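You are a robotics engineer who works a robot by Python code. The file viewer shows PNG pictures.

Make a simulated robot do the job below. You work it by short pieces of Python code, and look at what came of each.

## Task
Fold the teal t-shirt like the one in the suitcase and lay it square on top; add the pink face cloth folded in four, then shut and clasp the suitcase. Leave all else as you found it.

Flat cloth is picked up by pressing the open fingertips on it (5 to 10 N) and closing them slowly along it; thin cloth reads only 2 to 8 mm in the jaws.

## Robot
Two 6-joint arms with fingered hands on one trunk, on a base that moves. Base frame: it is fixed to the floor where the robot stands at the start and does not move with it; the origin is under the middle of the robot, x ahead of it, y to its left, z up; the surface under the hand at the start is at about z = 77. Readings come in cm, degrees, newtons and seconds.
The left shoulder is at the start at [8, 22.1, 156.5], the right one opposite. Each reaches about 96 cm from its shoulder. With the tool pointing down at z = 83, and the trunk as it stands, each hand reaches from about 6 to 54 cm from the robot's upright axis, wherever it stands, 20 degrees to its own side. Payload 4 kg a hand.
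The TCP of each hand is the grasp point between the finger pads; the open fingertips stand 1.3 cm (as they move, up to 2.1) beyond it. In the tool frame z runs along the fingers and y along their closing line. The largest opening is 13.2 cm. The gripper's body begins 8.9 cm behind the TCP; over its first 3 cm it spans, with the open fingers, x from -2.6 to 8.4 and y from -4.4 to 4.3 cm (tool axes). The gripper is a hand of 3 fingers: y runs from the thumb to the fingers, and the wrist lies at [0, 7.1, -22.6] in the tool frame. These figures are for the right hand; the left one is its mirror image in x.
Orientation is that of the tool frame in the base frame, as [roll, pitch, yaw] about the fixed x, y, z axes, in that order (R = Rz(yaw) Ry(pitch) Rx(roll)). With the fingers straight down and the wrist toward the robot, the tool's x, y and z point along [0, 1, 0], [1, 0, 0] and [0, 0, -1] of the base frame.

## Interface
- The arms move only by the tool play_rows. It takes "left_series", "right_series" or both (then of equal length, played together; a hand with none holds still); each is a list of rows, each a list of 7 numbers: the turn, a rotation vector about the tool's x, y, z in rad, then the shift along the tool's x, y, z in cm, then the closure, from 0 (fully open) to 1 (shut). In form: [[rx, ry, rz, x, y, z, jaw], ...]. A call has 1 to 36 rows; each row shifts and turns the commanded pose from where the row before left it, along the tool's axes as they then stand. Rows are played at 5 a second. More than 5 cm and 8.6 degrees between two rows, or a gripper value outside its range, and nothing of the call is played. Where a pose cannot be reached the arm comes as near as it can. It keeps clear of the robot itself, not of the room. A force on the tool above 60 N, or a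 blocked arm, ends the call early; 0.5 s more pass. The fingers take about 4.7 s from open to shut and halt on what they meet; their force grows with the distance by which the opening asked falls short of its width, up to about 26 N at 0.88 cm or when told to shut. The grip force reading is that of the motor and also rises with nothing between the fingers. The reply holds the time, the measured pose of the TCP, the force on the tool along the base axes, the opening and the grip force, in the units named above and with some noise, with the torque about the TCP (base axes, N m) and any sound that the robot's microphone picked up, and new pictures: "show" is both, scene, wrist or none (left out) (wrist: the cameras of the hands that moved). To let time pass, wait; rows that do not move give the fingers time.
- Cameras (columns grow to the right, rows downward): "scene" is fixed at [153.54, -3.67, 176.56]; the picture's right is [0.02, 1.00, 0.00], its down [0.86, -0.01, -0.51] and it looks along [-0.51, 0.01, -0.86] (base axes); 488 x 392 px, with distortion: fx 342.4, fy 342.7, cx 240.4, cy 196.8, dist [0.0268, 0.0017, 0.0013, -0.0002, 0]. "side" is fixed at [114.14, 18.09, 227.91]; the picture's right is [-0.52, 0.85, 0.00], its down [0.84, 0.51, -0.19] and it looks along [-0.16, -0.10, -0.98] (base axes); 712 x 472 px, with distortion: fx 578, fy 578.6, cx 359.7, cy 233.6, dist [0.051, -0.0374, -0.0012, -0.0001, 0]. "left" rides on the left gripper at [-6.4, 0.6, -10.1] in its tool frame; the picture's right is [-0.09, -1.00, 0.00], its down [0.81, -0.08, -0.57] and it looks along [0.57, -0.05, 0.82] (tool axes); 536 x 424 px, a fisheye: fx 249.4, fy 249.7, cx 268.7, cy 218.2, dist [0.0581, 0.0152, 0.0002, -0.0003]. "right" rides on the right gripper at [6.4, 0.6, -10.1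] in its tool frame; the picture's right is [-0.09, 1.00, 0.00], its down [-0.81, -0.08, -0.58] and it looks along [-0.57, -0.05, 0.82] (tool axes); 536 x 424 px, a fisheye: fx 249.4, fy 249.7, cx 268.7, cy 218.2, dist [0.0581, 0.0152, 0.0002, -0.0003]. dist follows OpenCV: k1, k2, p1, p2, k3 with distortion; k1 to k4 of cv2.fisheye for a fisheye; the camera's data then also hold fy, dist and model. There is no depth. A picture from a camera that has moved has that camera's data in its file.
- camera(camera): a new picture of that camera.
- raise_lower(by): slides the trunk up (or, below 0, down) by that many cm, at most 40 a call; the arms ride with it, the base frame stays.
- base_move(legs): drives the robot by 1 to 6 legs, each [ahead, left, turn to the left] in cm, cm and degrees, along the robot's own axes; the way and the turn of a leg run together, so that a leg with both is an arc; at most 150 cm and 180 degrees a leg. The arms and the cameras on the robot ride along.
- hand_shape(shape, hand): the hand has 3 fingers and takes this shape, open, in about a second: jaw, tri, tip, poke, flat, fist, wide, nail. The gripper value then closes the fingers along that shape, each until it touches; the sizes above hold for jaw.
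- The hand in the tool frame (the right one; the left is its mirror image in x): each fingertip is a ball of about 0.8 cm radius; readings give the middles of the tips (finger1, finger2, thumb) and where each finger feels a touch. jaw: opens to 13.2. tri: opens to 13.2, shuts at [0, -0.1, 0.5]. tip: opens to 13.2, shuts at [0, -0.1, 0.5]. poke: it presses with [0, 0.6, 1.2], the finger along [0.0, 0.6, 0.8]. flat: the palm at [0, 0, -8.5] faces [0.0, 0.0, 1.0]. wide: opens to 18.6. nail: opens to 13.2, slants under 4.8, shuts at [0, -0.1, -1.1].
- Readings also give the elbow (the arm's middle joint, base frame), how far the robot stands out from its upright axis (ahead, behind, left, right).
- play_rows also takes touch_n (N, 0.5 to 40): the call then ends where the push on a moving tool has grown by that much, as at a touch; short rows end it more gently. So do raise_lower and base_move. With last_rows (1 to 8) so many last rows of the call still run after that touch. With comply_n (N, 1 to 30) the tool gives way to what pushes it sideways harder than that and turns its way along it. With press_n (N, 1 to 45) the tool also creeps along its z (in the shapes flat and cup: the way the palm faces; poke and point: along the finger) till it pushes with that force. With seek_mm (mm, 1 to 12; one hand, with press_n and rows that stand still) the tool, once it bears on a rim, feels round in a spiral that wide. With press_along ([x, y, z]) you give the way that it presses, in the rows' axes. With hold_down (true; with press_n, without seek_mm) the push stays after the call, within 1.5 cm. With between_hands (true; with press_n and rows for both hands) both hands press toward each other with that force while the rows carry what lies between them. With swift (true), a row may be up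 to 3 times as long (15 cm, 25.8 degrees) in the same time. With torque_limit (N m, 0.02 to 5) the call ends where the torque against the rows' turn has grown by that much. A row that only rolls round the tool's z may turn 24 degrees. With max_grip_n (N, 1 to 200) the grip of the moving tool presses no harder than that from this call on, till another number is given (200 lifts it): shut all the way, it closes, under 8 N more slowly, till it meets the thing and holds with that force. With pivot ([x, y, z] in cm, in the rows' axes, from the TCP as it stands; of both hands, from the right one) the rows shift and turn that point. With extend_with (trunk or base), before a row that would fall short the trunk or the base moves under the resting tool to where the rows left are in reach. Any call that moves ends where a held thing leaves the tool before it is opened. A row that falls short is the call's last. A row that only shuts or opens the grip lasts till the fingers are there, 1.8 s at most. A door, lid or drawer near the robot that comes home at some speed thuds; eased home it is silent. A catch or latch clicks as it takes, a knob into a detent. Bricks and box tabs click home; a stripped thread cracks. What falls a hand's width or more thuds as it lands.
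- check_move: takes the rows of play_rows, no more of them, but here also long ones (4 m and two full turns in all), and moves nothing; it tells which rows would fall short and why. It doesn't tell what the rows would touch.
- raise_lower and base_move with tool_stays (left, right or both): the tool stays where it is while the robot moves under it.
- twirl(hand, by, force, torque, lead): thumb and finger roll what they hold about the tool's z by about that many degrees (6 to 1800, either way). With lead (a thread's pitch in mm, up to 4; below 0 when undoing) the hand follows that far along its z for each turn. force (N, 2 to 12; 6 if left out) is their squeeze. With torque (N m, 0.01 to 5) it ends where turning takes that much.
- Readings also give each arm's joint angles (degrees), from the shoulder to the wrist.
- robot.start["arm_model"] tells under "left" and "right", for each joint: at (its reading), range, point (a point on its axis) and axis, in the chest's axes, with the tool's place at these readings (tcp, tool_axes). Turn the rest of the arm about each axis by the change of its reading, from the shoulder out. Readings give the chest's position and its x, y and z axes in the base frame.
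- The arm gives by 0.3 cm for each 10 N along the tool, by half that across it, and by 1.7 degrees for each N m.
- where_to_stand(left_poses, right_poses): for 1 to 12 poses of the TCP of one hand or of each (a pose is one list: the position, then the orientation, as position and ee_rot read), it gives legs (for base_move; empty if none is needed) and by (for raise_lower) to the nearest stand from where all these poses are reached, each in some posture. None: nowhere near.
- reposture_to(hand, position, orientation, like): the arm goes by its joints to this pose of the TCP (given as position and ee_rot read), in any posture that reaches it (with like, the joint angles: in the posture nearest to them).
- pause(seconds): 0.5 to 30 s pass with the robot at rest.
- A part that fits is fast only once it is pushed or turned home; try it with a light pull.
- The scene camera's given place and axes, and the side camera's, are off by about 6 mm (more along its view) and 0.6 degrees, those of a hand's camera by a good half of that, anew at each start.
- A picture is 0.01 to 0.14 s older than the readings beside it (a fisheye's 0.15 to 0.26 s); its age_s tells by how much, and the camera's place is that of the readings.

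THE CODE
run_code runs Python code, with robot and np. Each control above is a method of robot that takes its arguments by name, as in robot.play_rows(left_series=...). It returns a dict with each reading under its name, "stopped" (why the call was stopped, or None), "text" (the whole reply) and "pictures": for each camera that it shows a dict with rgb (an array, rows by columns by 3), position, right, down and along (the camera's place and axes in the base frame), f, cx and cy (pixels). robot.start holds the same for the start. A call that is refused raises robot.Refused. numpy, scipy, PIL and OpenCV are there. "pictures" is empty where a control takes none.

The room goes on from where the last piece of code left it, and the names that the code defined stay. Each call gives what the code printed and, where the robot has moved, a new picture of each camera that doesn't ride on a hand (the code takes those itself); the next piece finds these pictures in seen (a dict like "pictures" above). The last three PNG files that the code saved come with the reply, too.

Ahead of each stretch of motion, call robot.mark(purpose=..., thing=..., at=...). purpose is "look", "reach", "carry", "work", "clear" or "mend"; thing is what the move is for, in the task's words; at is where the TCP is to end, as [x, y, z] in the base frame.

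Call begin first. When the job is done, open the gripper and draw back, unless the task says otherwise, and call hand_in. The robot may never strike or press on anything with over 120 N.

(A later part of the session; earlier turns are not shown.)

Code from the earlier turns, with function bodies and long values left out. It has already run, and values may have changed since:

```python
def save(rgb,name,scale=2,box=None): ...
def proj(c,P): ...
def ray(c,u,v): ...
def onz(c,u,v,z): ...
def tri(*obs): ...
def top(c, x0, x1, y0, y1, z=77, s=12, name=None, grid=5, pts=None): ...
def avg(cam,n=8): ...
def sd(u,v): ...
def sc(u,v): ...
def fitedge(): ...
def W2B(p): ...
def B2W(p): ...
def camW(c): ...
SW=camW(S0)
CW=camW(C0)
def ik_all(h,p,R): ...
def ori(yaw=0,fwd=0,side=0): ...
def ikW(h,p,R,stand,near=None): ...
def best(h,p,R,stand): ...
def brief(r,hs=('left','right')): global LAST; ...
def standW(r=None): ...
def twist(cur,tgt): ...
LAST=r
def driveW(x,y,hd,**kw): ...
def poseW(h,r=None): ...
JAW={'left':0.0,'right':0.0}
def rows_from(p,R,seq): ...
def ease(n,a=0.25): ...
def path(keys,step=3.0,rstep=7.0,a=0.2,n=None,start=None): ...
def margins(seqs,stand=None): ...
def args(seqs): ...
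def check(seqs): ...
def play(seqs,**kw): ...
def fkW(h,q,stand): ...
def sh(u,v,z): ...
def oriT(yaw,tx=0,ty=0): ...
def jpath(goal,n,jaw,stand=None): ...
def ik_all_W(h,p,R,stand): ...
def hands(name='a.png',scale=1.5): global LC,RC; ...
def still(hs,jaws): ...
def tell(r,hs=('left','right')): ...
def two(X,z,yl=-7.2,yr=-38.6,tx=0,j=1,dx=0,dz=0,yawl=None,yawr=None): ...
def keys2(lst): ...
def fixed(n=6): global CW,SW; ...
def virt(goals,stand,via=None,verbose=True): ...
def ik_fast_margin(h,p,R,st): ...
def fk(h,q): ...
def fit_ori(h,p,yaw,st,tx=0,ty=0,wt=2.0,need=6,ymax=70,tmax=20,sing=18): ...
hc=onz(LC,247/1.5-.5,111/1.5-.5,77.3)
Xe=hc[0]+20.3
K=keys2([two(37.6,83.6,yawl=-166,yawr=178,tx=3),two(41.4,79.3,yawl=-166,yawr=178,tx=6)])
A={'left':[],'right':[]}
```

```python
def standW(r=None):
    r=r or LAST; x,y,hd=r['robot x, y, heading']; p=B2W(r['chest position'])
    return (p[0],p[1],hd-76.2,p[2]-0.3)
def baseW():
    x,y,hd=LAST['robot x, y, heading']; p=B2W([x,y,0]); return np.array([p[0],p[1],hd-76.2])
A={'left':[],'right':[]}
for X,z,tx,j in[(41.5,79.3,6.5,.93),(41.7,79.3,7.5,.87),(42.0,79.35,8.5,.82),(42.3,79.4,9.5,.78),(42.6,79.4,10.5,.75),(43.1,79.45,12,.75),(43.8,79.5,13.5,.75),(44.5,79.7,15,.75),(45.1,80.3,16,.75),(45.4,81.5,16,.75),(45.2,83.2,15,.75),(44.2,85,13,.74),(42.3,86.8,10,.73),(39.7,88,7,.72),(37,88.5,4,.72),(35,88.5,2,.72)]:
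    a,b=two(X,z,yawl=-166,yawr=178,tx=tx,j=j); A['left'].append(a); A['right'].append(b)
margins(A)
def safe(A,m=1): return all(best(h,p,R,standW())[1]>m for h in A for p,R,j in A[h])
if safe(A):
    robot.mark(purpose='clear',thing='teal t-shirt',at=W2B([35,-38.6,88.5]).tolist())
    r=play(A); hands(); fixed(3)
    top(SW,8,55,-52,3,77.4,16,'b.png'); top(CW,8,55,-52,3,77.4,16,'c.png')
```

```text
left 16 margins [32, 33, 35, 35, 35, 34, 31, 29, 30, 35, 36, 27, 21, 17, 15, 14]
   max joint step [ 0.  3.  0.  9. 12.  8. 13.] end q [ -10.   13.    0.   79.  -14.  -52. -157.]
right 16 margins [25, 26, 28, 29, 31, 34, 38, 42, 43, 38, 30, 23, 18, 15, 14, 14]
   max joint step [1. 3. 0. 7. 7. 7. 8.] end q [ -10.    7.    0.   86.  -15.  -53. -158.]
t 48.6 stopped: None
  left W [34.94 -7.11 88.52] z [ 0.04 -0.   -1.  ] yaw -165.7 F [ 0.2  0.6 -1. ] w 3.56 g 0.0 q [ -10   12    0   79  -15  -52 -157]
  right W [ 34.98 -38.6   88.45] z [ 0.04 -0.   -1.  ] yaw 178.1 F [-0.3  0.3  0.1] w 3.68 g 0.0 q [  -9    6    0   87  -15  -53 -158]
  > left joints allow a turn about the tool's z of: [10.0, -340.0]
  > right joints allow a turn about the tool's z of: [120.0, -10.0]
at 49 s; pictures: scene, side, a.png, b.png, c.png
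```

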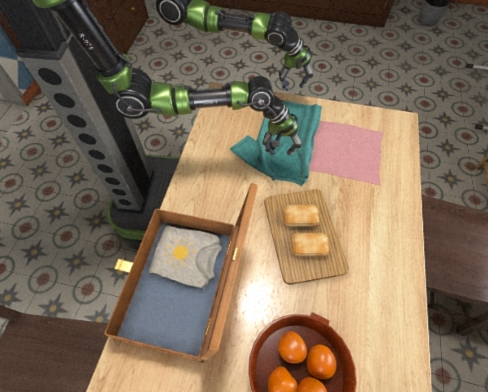

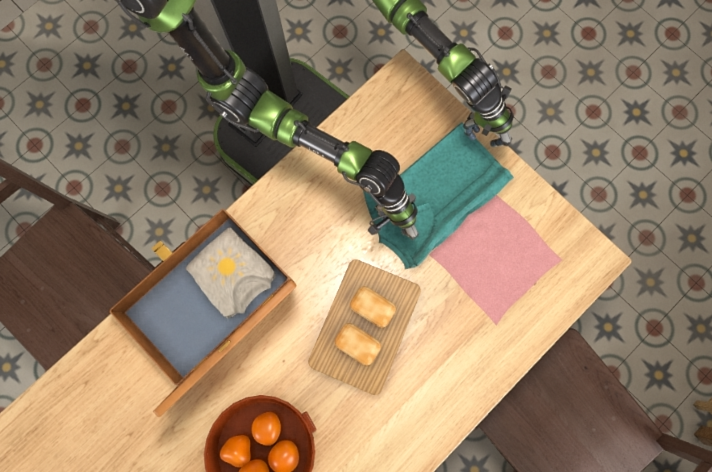

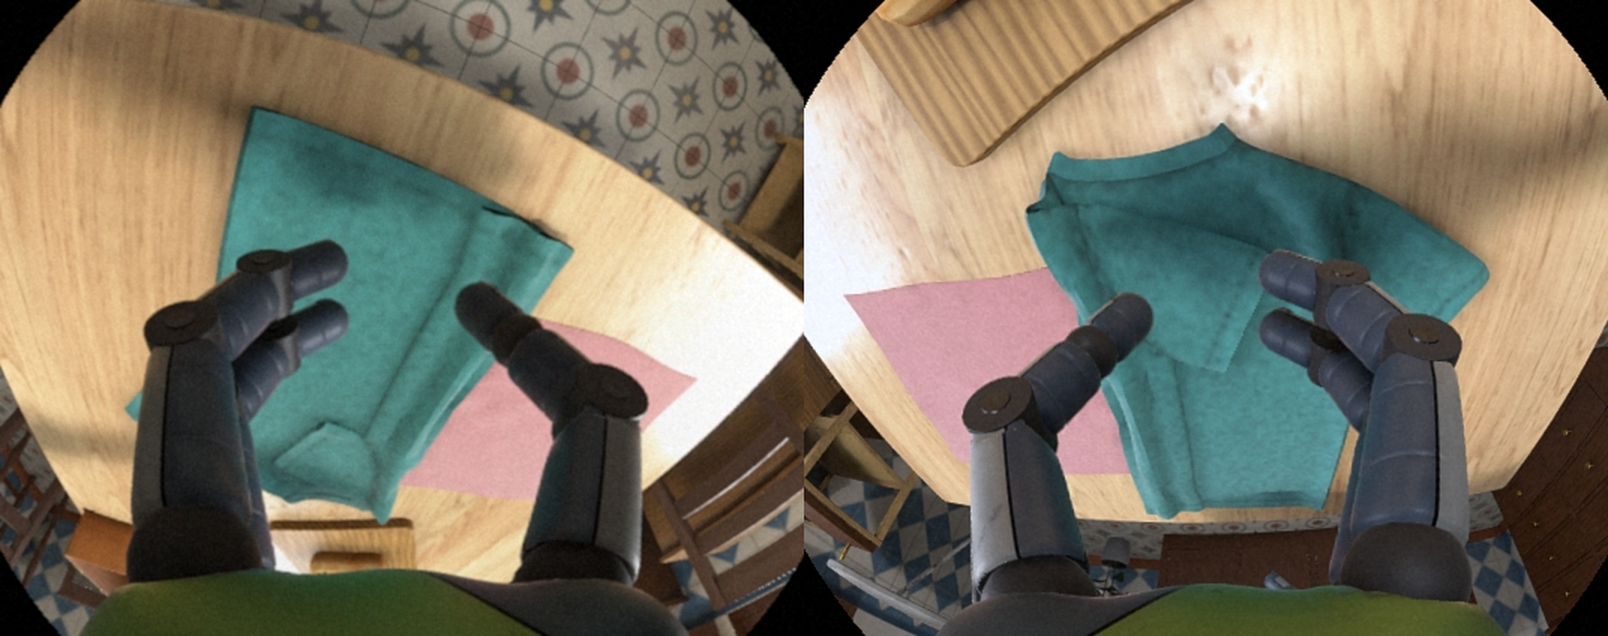

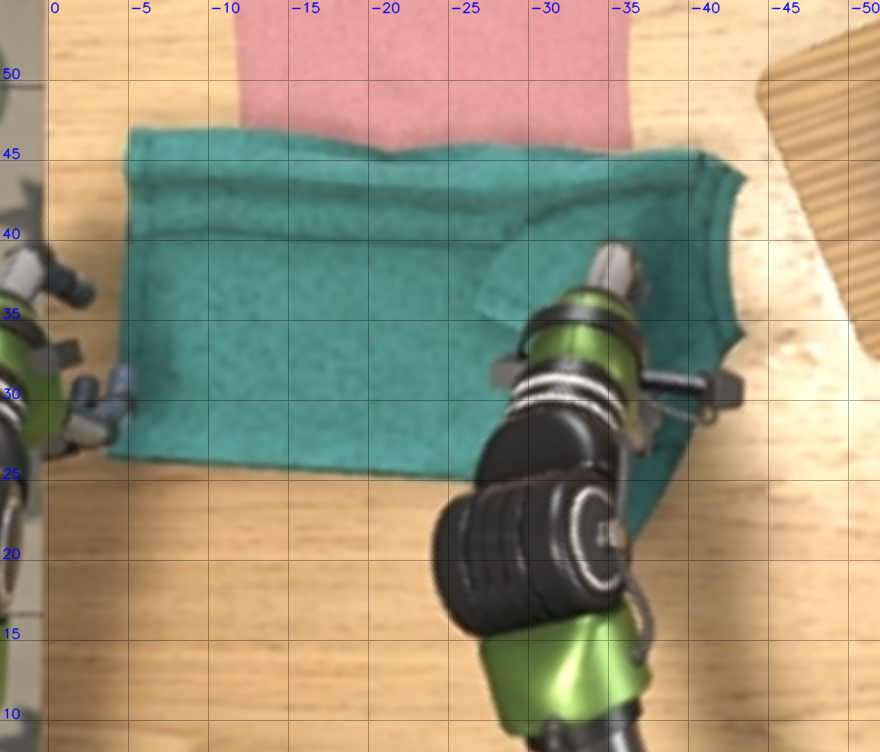

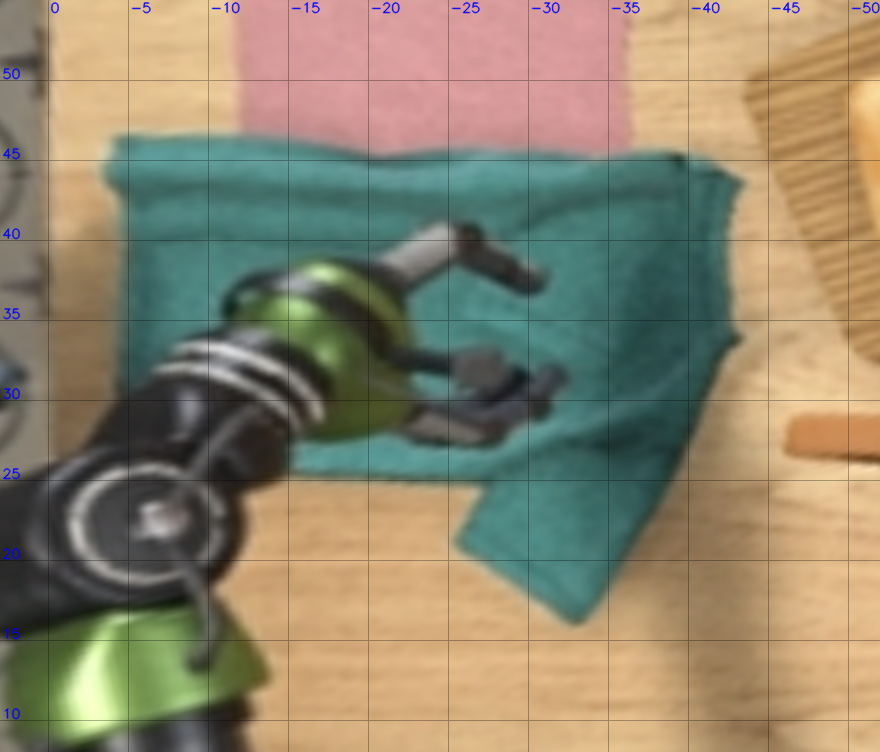

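```python
LC=camW(avg('left',6)); RC=camW(avg('right',6))
save(LC['rgb'],'a.png',9,(290,110,410,220)); save(RC['rgb'],'b.png',7,(130,80,310,260))
a=top(LC,20,52,-26,0,77.5,22); b=top(RC,14,52,-48,-22,77.5,22)
top(LC,20,52,-30,0,77.5,24,'c.png',grid=2)
```

```text
at 49 s; pictures: a.png, b.png, c.png
```

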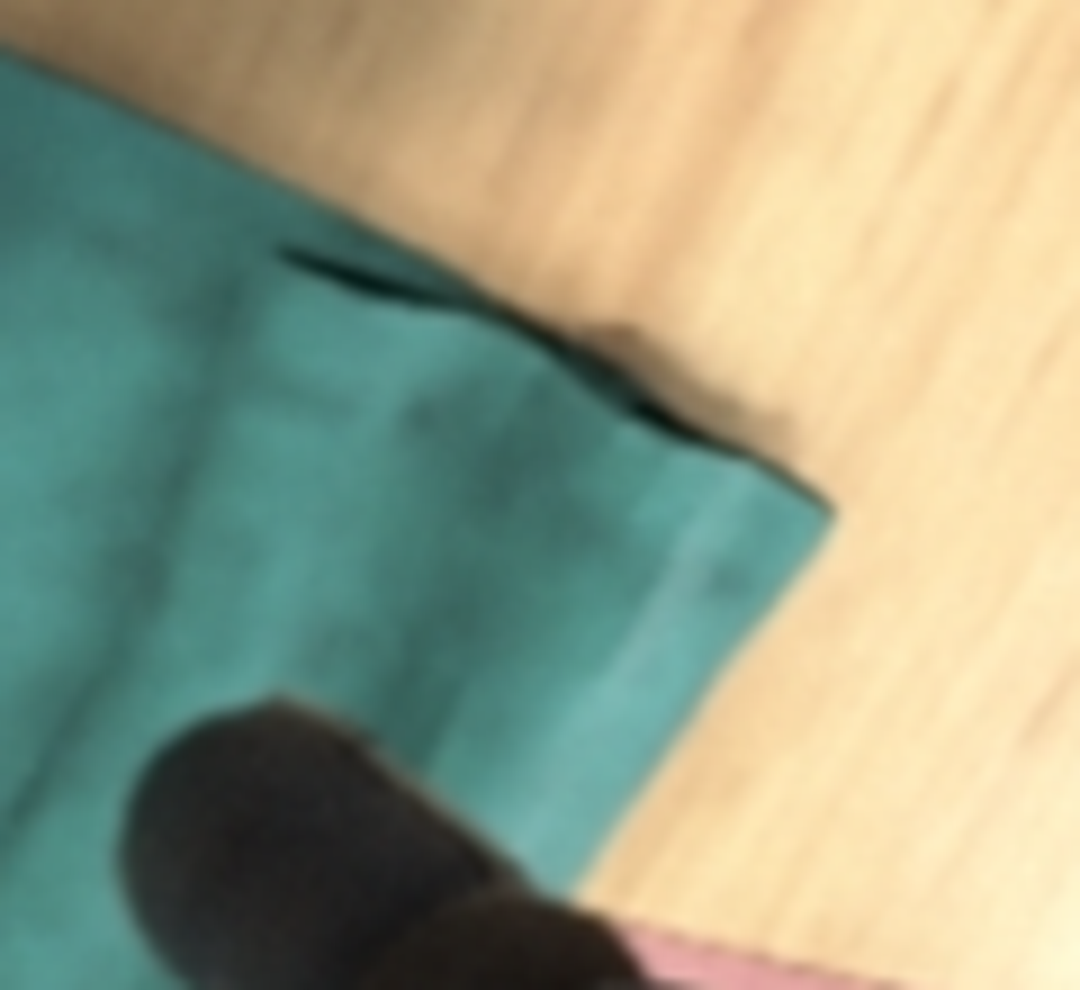

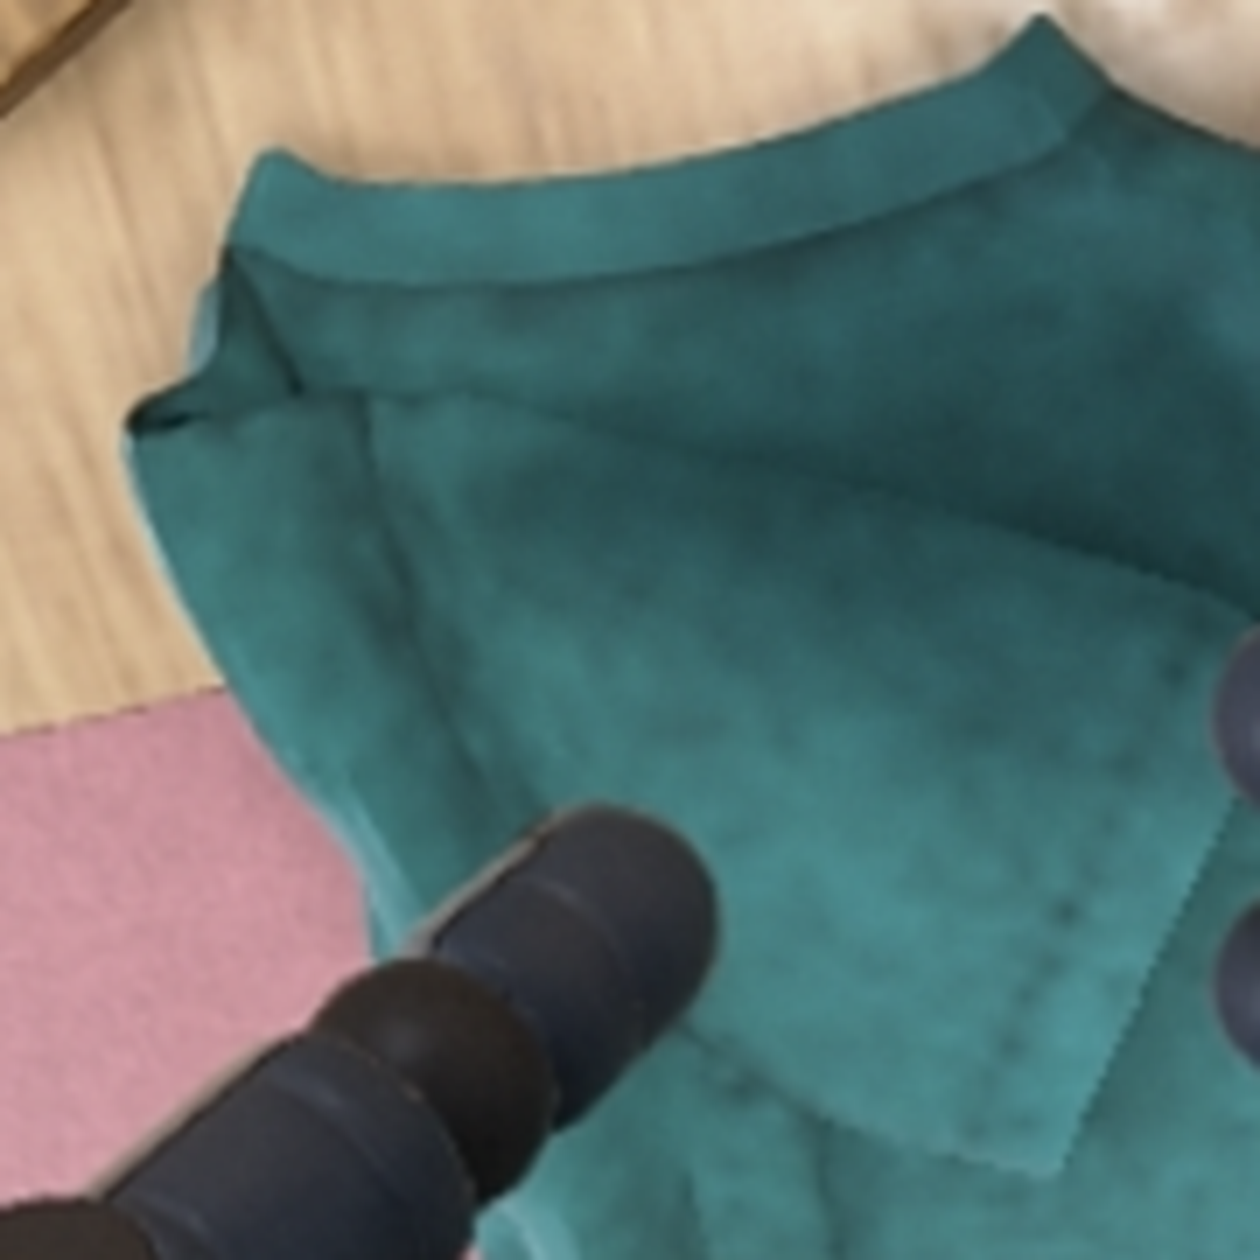

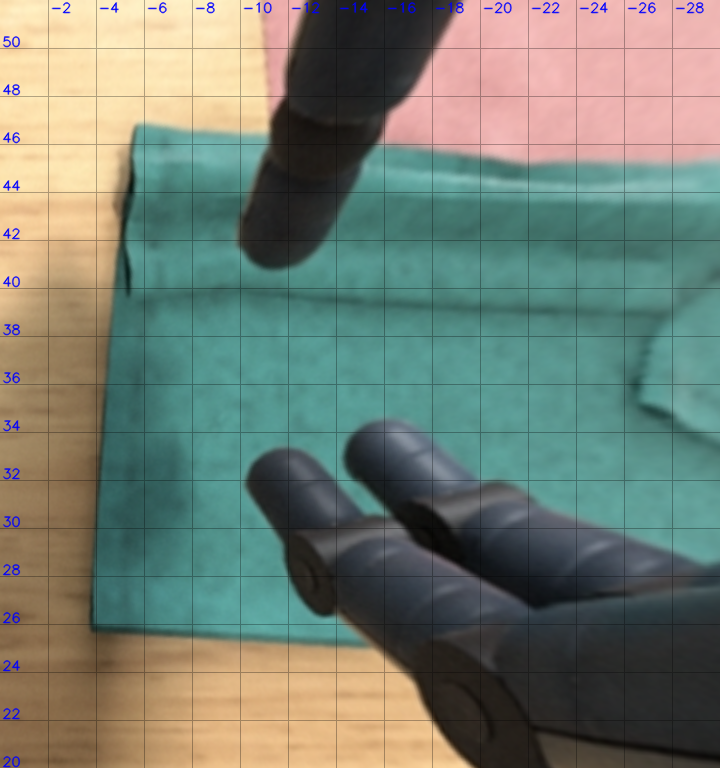

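```python
print('B sleeve tip',onz(LC,272/1.5,482/1.5,77.7).round(1))
jl,jr=1-2.2/13.2,1-2.6/13.2
K={'left':[([27.6,-6.1,88.3],ori(-166),jl)],'right':[([20.05,-31.25,88.3],ori(150),jr)]}
A=path(K,step=3); margins(A)
robot.mark(purpose='reach',thing='teal t-shirt',at=W2B([20.05,-31.25,78.5]).tolist())
r=play(A); r=robot.raise_lower(by=-7); tell(r)
def tipsW(h,r=None):
    r=r or LAST; p,R=poseW(h,r); return np.array([p+R@np.array(t) for t in r[h+'_fingertips']])
hands(); print(tipsW('left').round(1),tipsW('right').round(1))
top(LC,20,40,-18,2,77.3,30,'b.png',grid=2,pts=tipsW('left')); top(RC,12,34,-42,-20,77.3,30,'c.png',grid=2,pts=tipsW('right'))
```

```text
B sleeve tip [ 31.6 -38.7  77.7]
left 7 margins [14, 14, 13, 13, 12, 12, 11]
   max joint step [0. 2. 0. 2. 0. 1. 1.] end q [  -9.    2.    0.   92.  -13.  -56. -160.]
right 7 margins [19, 27, 36, 43, 43, 37, 34]
   max joint step [4. 2. 0. 3. 5. 5. 9.] end q [ -32.   -4.    0.   99.  -37.  -80. -110.]
t 50.6 stopped: None
  left W [27.67 -6.12 88.25] z [ 0. -0. -1.] yaw -166.3 F [ 0.   0.4 -0.8] w 2.2 g 0.0 q [  -9    2    0   92  -12  -56 -160]
  right W [ 20.18 -31.23  88.33] z [-0. -0. -1.] yaw 150.2 F [ 0.5 -0.3  0. ] w 2.64 g 0.1 q [ -32   -4    0   99  -37  -80 -110]
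  > left joints allow a turn about the tool's z of: [0.0, -110.0]
  > right joints allow a turn about the tool's z of: [50.0, -50.0]
t 51.9 stopped: None
  left W [27.65 -6.09 81.34] z [ 0. -0. -1.] yaw -166.3 F [-0.2  0.5 -0.2] w 2.2 g 0.0 q [  -9    2    0   92  -12  -56 -160]
  right W [ 20.12 -31.22  81.45] z [-0. -0. -1.] yaw 150.3 F [-0.7 -0.1 -0.1] w 2.64 g 0.0 q [ -32   -4    0   99  -37  -80 -110]
   left {'fingertips': [[-1.18, 1.88, 0.51], [1.14, 1.84, 0.64], [0.0, -1.98, 0.42]]}
   right {'fingertips': [[1.24, 2.09, 0.48], [-1.11, 2.09, 0.46], [0.01, -2.19, 0.47]]}
[[25.5 -5.4 80.8]
 [26.1 -7.6 80.7]
 [29.6 -5.6 80.9]] [[ 17.7 -31.3  81. ]
 [ 18.9 -29.2  81. ]
 [ 22.  -32.3  81. ]]
at 52 s; pictures: scene, side, a.png, b.png, c.png
```

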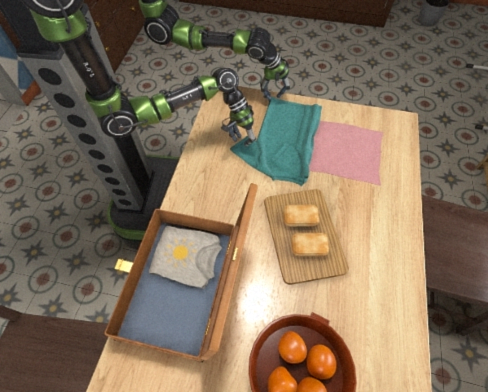

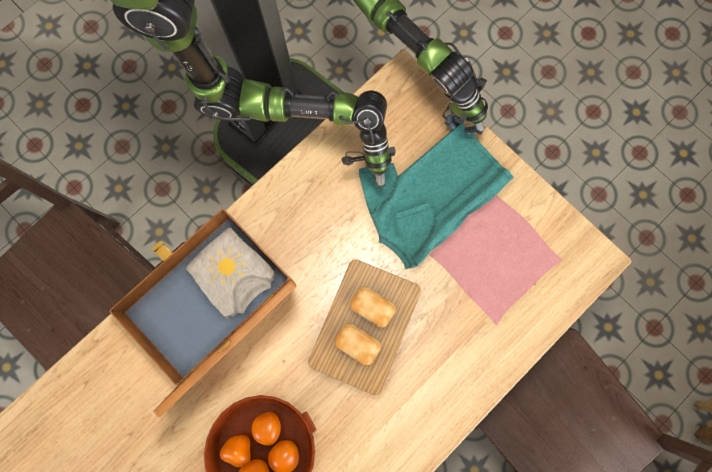

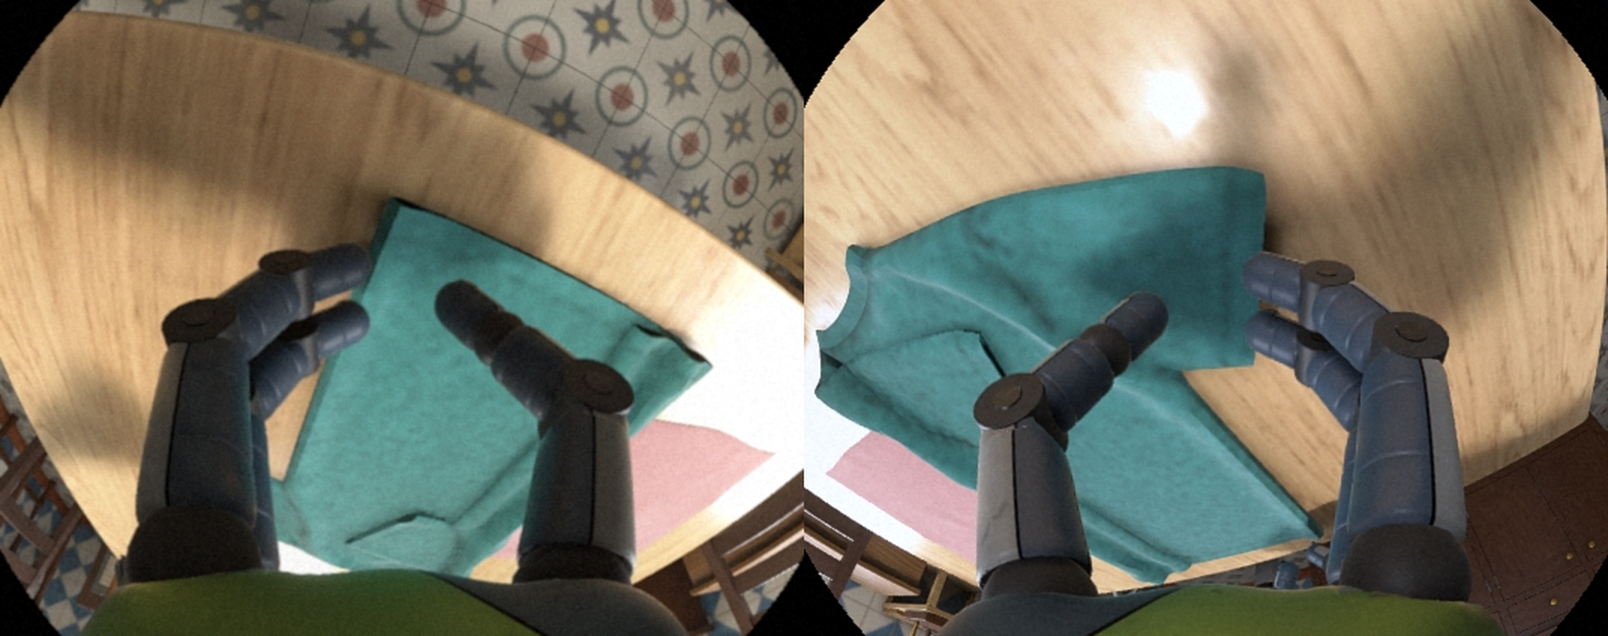

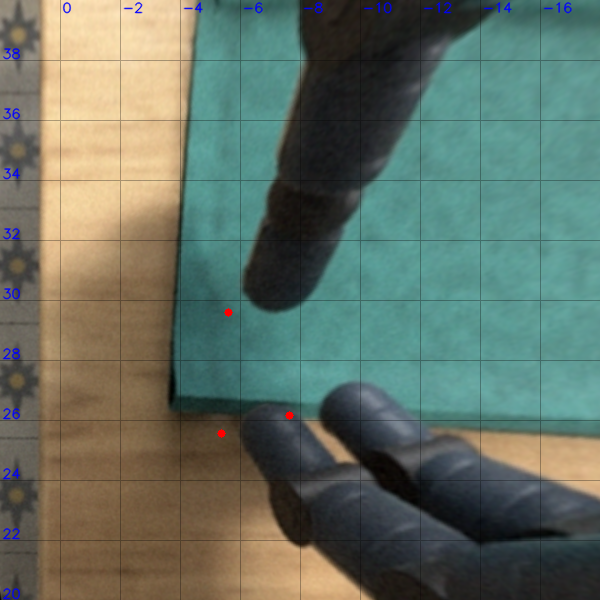

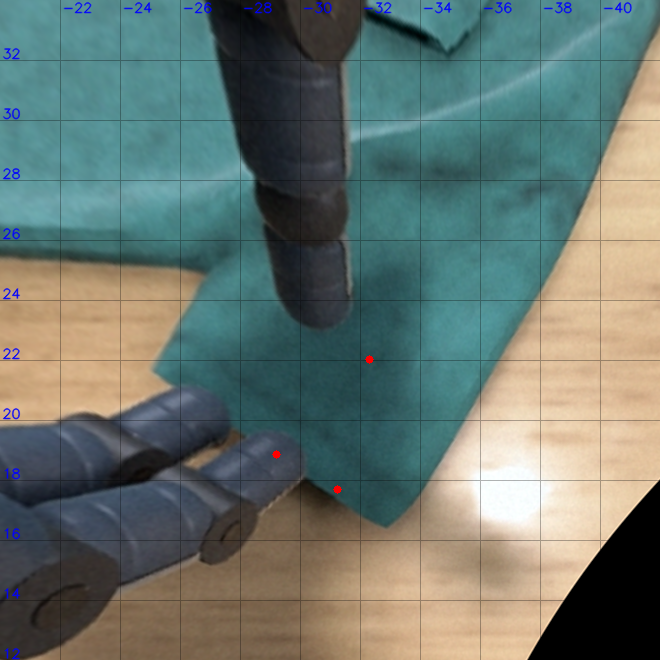

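```python
def pinch(tg,z0=79.2,force=7,shift=None,nclose=8,zstop=None):
    """tg: {hand:(x,y,R)}; come down to a touch, press, close; shift: cm along tool y while closing"""
    A={}
    for h,(x,y,R) in tg.items():
        p,_=poseW(h); zs=list(np.linspace(p[2],z0,4)[1:])+list(np.arange(z0-.3,77.5,-.3)); seq=[]
        for i,z in enumerate(zs):
            t=min(1,(i+1)/3); seq.append((np.array([p[0]+(x-p[0])*t,p[1]+(y-p[1])*t,z]),R,JAW[h]))
        A[h]=seq
    r=play(A,touch_n=3.5)
    if not r['stopped']: print('no touch'); return r
    a={}
    for h in tg:
        j0=JAW[h]; s=(shift or {}).get(h,0)
        a[h+'_series']=[[0,0,0,0,0,0,j0]]*4+[[0,0,0,0,s/nclose,0,float(j)] for j in np.linspace(j0,1,nclose+1)[1:]]+[[0,0,0,0,0,0,1]]*2
    r=robot.play_rows(**a,press_n=force); tell(r,tuple(tg))
    for h in tg: JAW[h]=1
    return r
robot.mark(purpose='work',thing='teal t-shirt',at=W2B([21.5,-32.1,78.4]).tolist())
r=pinch({'left':(28.25,-6.0,ori(-166)),'right':(20.35,-31.4,ori(150))},shift={'left':-1.15,'right':-1.35},nclose=6)
hands()
```

```text
t 54.2 stopped: stopped in row 7 (left hand): the force on the tool changed by as much as was asked; the commanded pose now lies on the row's line, as far along as the tool got
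  left W [28.27 -5.99 78.67] z [-0.  0. -1.] yaw -165.9 F [ 0.1  0.7 -0.6] w 2.2 g 0.0 q [  -9    4    0   86  -14  -52 -158]
  right W [ 20.3  -31.39  78.66] z [-0.01 -0.   -1.  ] yaw 149.7 F [-0.2 -0.   1.1] w 2.56 g 0.0 q [ -32   -4    0   94  -38  -77 -107]
  > left joints allow a turn about the tool's z of: [10.0, -130.0]
  > right joints allow a turn about the tool's z of: [60.0, -50.0]
  > stopped in row 7 (left hand): the force on the tool changed by as much as was asked; the commanded pose now lies on the row's line, as far along as the tool got
t 57.4 stopped: None
  left W [29.27 -5.73 78.24] z [-0.  0. -1.] yaw -165.9 F [-2.3 -0.9  6.1] w 0.68 g 26.1 q [  -9    5    0   83  -14  -50 -159]
  right W [ 21.42 -32.03  78.27] z [ 0.  0. -1.] yaw 149.8 F [-3.1  1.3  9.4] w 1.04 g 25.7 q [ -30   -3    0   92  -38  -74 -108]
   left {'fingertips': [[-1.14, 0.45, 0.21], [1.17, 0.46, 0.22], [-0.01, -0.1, -0.19]]}
   right {'fingertips': [[1.24, 0.7, 0.19], [-1.21, 0.67, 0.24], [-0.01, -0.38, -0.08]]}
at 58 s; pictures: scene, side, a.png
```

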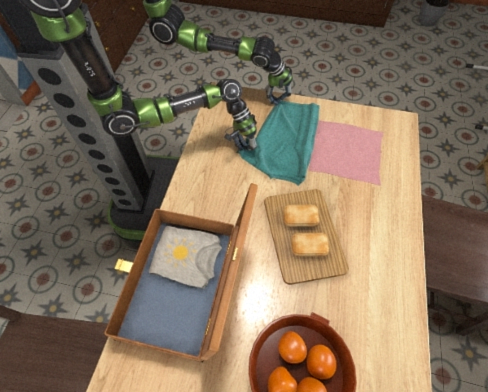

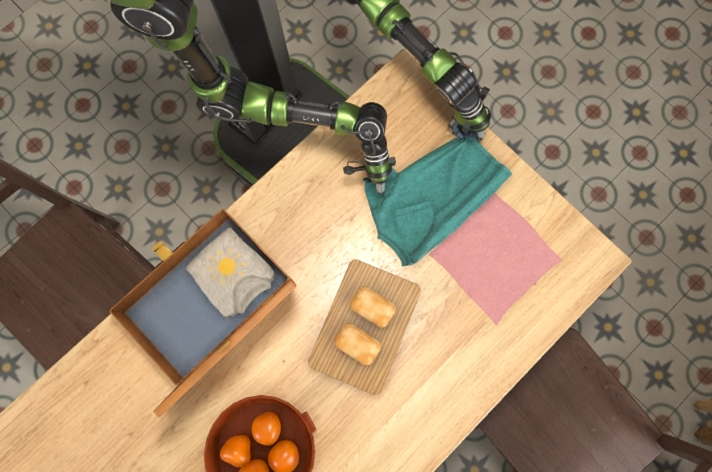

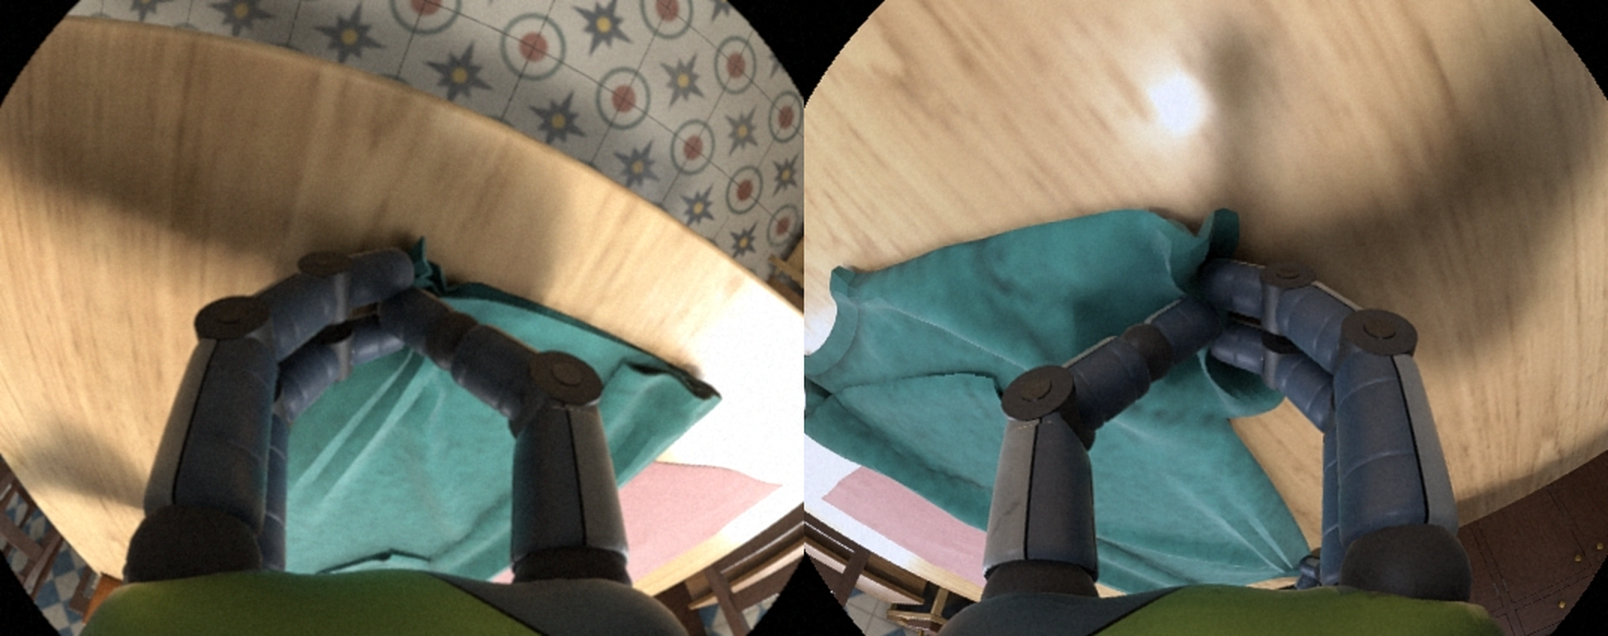

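```python
K={'left':[([29.5,-5.8,79.8],oriT(-166,-2),1),([30.6,-5.9,81.0],oriT(-166,-8),1)],'right':[([22.3,-32.1,80.8],oriT(151,-2),1),([26,-32.3,83.5],oriT(155,-8),1)]}
A=path(K,step=1.3); margins(A)
robot.mark(purpose='work',thing='teal t-shirt',at=W2B([36.5,-33,79.8]).tolist())
r=play(A); print(r['left_fingertips'],r['right_fingertips']); hands(); fixed(3)
top(SW,12,52,-50,3,77.6,18,'b.png')
```

```text
left 7 margins [12, 11, 11, 10, 10, 9, 9]
   max joint step [0. 2. 0. 1. 0. 2. 1.] end q [  -8.   12.    0.   80.  -11.  -62. -162.]
right 7 margins [39, 38, 36, 35, 34, 34, 34]
   max joint step [1. 2. 0. 1. 2. 2. 3.] end q [ -23.    7.    0.   92.  -28.  -81. -127.]
t 59.5 stopped: None
  left W [30.63 -5.88 80.69] z [-0.14  0.   -0.99] yaw -165.8 F [-0.1  0.5 -0.6] w 0.4 g 25.9 q [  -9   12    0   80  -12  -62 -162]
  right W [ 26.03 -32.4   83.13] z [-0.15  0.   -0.99] yaw 154.7 F [ 0.2 -0.7  0.2] w 0.76 g 25.9 q [ -23    6    0   92  -28  -81 -127]
  > left joints allow a turn about the tool's z of: [0.0, -340.0]
  > right joints allow a turn about the tool's z of: [60.0, -40.0]
[[-1.13, 0.51, 0.25], [1.2, 0.38, 0.26], [0.02, -0.05, -0.09]] [[1.21, 0.69, 0.32], [-1.22, 0.58, 0.27], [-0.01, -0.38, -0.08]]
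at 61 s; pictures: scene, side, a.png, b.png
```

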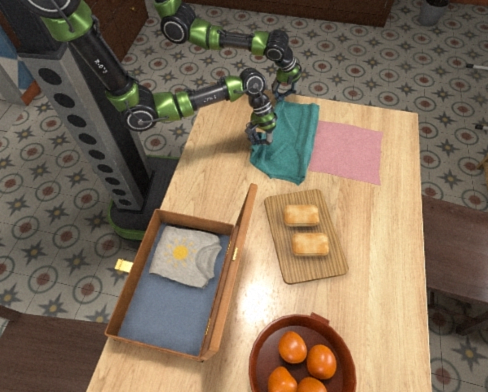

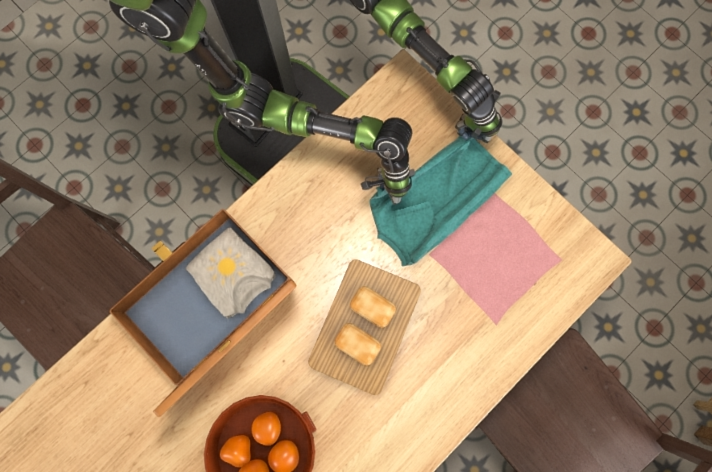

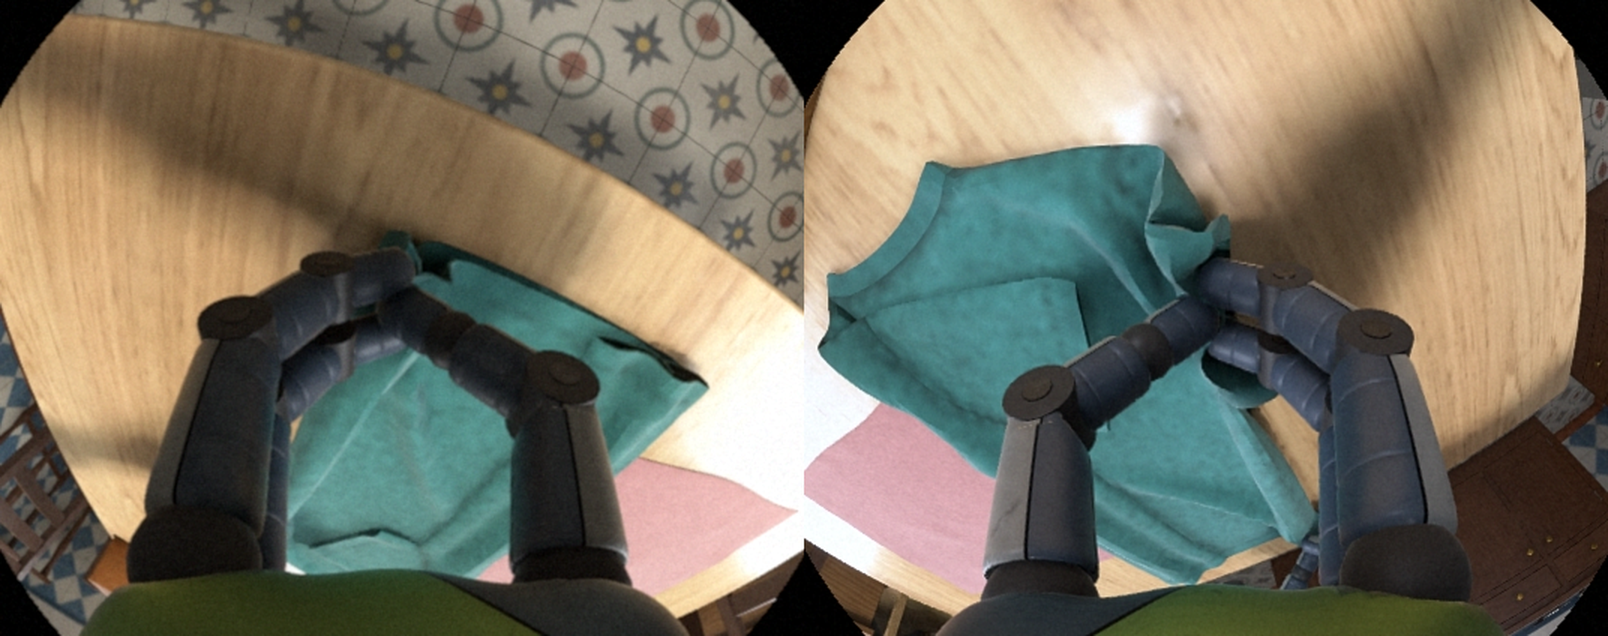

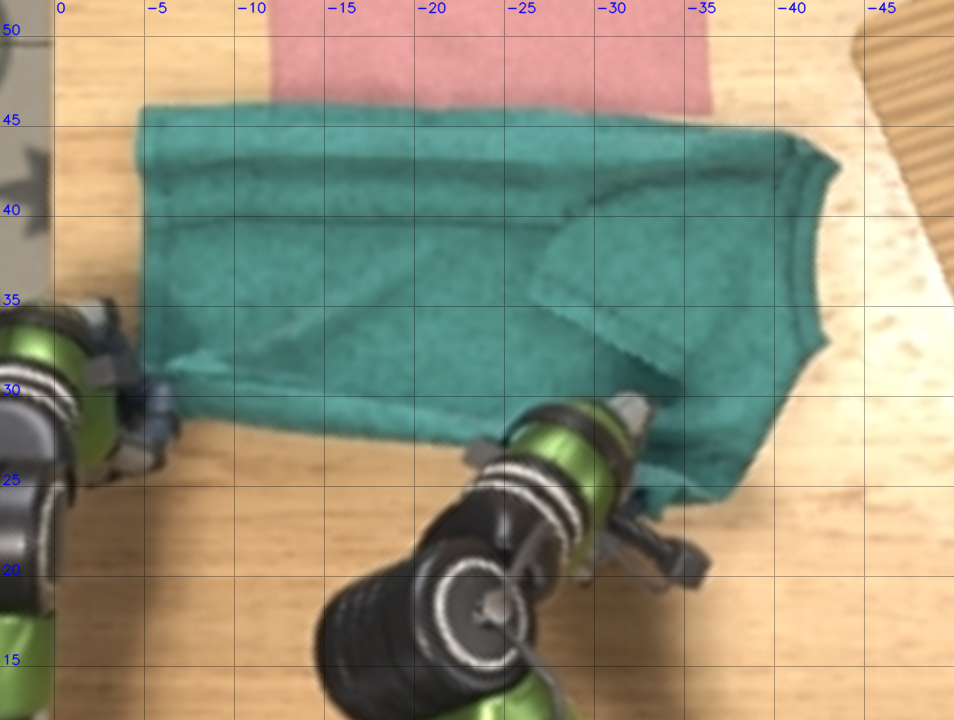

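```python
K={'left':[([32.2,-6.0,81.3],oriT(-165,-16),1),([33.8,-6.1,79.9],oriT(-164,-24),1)],'right':[([31.3,-32.9,84.2],oriT(170,-16),1),([36.2,-33.4,80.3],oriT(182,-24),1)]}
A=path(K,step=1.3,rstep=4); margins(A)
if safe(A):
    r=play(A); hands(); fixed(3)
    top(SW,12,52,-50,3,77.6,18,'b.png'); top(CW,12,52,-50,3,77.6,18,'c.png')
```

```text
left 11 margins [9, 9, 9, 9, 9, 9, 9, 10, 10, 10, 10]
   max joint step [0. 2. 0. 4. 0. 2. 0.] end q [  -8.   30.    0.   51.  -12.  -67. -161.]
right 11 margins [34, 34, 33, 29, 24, 21, 18, 15, 12, 9, 8]
   max joint step [2. 3. 0. 6. 3. 3. 5.] end q [ -11.   30.    0.   53.   -4.  -67. -164.]
t 63.5 stopped: None
  left W [33.85 -6.15 79.89] z [-0.4  -0.   -0.92] yaw -162.9 F [-0.9 -0.1  0.5] w 0.4 g 25.9 q [  -9   30    0   52  -11  -68 -161]
  right W [ 36.32 -33.32  80.4 ] z [-0.4  -0.   -0.92] yaw -178.0 F [ 0.8 -1.   0. ] w 0.72 g 25.4 q [ -11   29    0   55   -4  -68 -163]
  > left joints allow a turn about the tool's z of: [10.0, -50.0]
  > right joints allow a turn about the tool's z of: [60.0, 0.0]
at 64 s; pictures: scene, side, a.png, b.png, c.png
```

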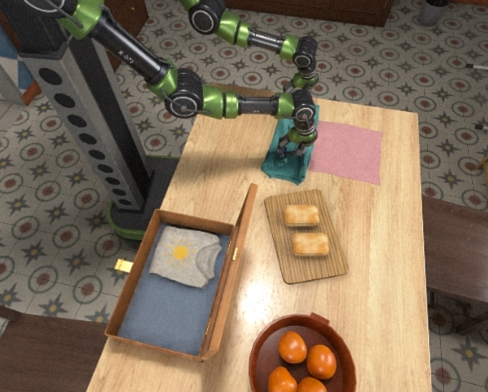

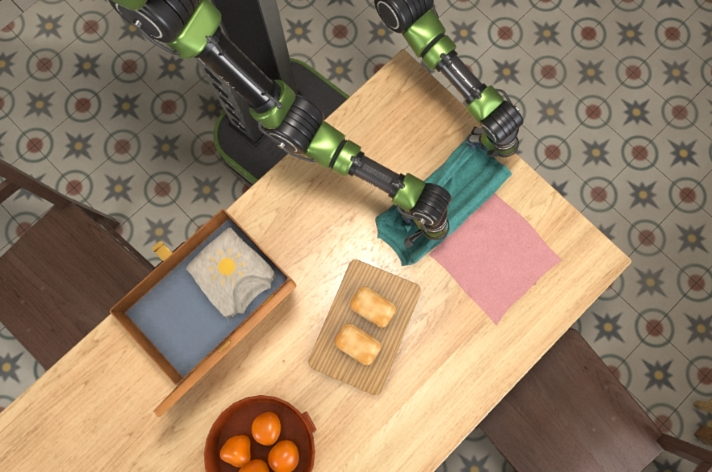

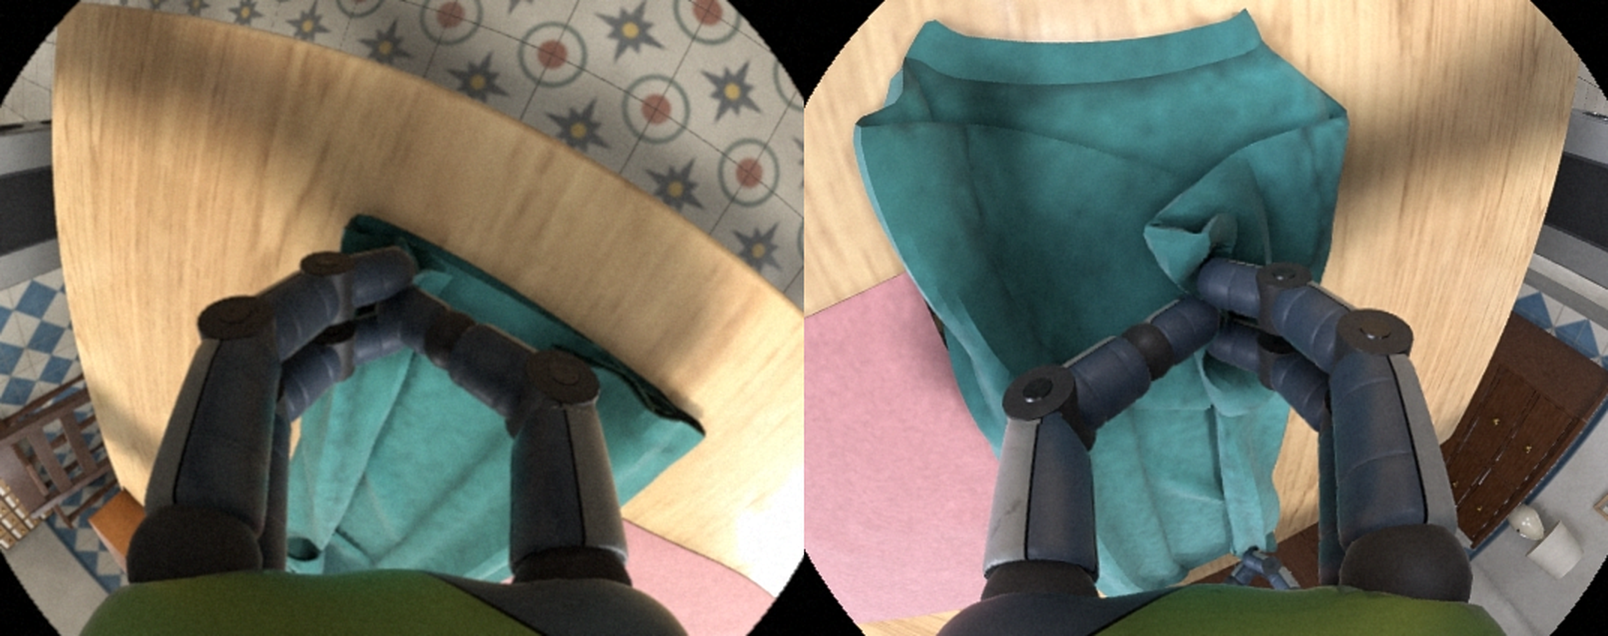

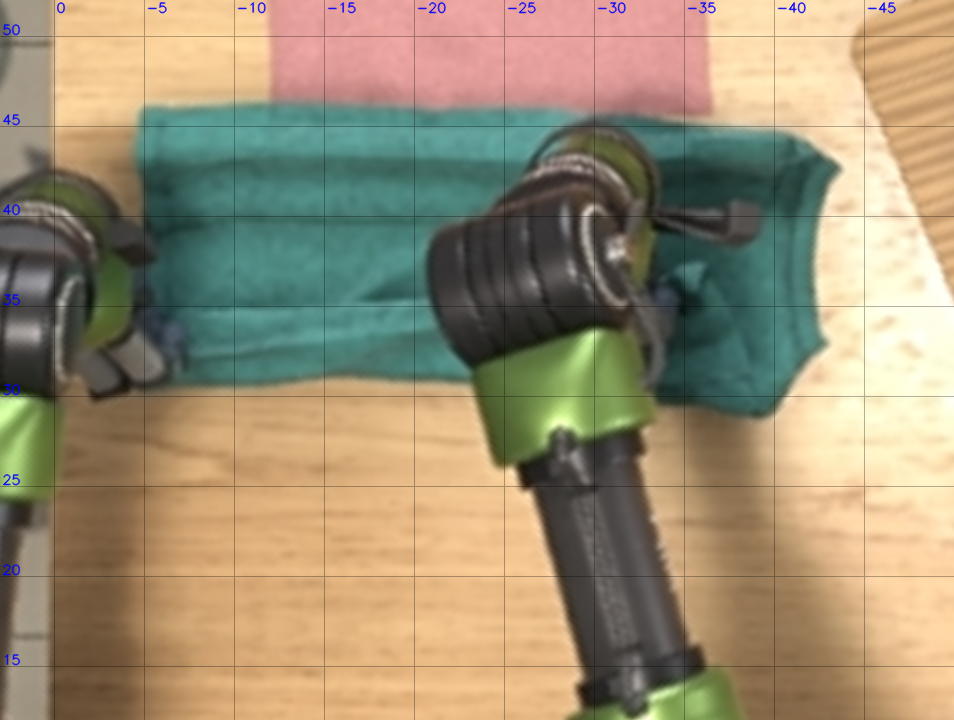

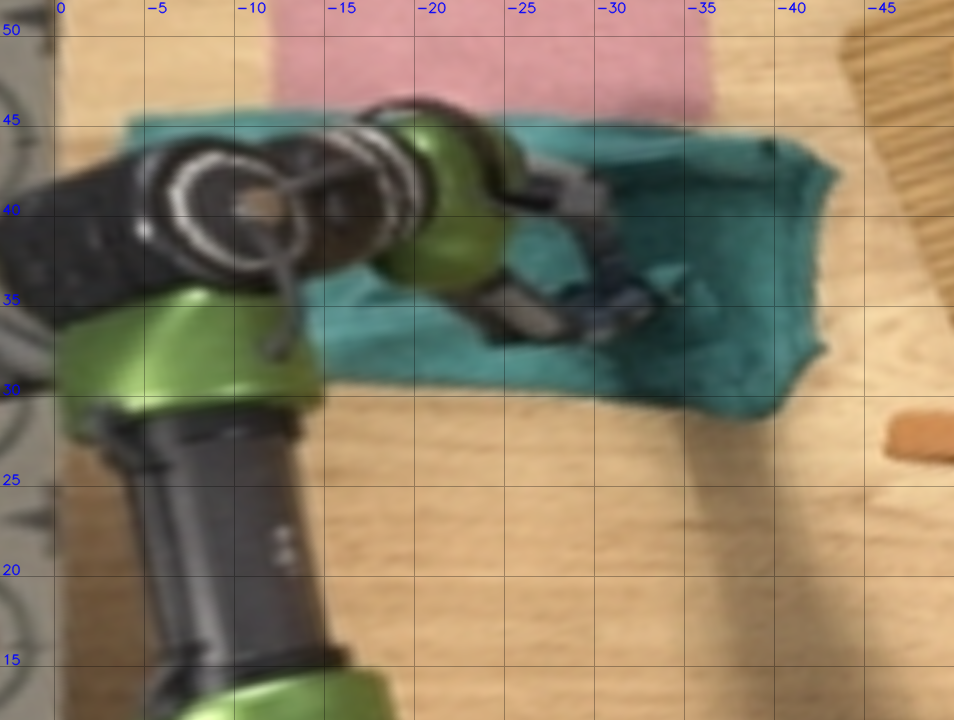

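```python
A={'left':[],'right':[]}
for dl,zl,dr,zr,tx,j in[(0.6,79.8,0,80.3,-24,1),(1.3,79.7,0,80.2,-24,1),(1.9,79.6,0,80.1,-24,1),(2.1,79.7,.2,80.2,-22,.92),(2.4,79.8,.5,80.3,-19,.86),(2.7,79.9,.8,80.4,-16,.81),(3.0,79.9,1.2,80.4,-13,.78),(3.6,79.9,2.0,80.3,-10,.78),(4.4,79.9,3,80.3,-7,.78),(5.2,80.1,4,80.4,-4,.78),(5.8,80.9,4.9,81.1,-2,.78),(6.0,82.2,5.2,82.4,0,.78),(5.8,83.6,4.8,83.8,0,.78),(5.4,84.5,4.2,84.7,0,.78)]:
    A['left'].append((np.array([33.85+dl,-6.15,zl]),oriT(-164,tx),j)); A['right'].append((np.array([36.3+dr,-33.4,zr]),oriT(181,tx),j))
margins(A)
if safe(A):
    robot.mark(purpose='clear',thing='teal t-shirt',at=W2B([40.5,-33.4,84.7]).tolist())
    r=play(A); hands(); fixed(3)
    top(SW,20,52,-50,3,77.6,18,'b.png'); top(CW,20,52,-50,3,77.6,18,'c.png')
```

```text
left 14 margins [11, 11, 11, 11, 12, 12, 13, 13, 14, 15, 15, 15, 14, 14]
   max joint step [0. 2. 0. 4. 1. 3. 1.] end q [  -8.   21.    0.   73.  -14.  -56. -158.]
right 14 margins [9, 9, 9, 9, 10, 11, 11, 12, 13, 14, 14, 14, 13, 13]
   max joint step [0. 2. 0. 4. 1. 3. 1.] end q [ -13.   19.    0.   76.  -14.  -57. -158.]
t 66.9 stopped: None
  left W [39.19 -6.1  84.41] z [-0.01  0.   -1.  ] yaw -163.7 F [ 0.2  0.3 -1.1] w 2.88 g 0.0 q [  -9   21    0   73  -15  -56 -157]
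  right W [ 40.41 -33.48  84.7 ] z [-0.01  0.   -1.  ] yaw -178.6 F [-0.1  0.1 -0.2] w 3.0 g 0.1 q [ -12   18    0   77  -13  -57 -159]
  > left joints allow a turn about the tool's z of: [10.0, -110.0]
  > right joints allow a turn about the tool's z of: [130.0, -10.0]
at 67 s; pictures: scene, side, a.png, b.png, c.png
```

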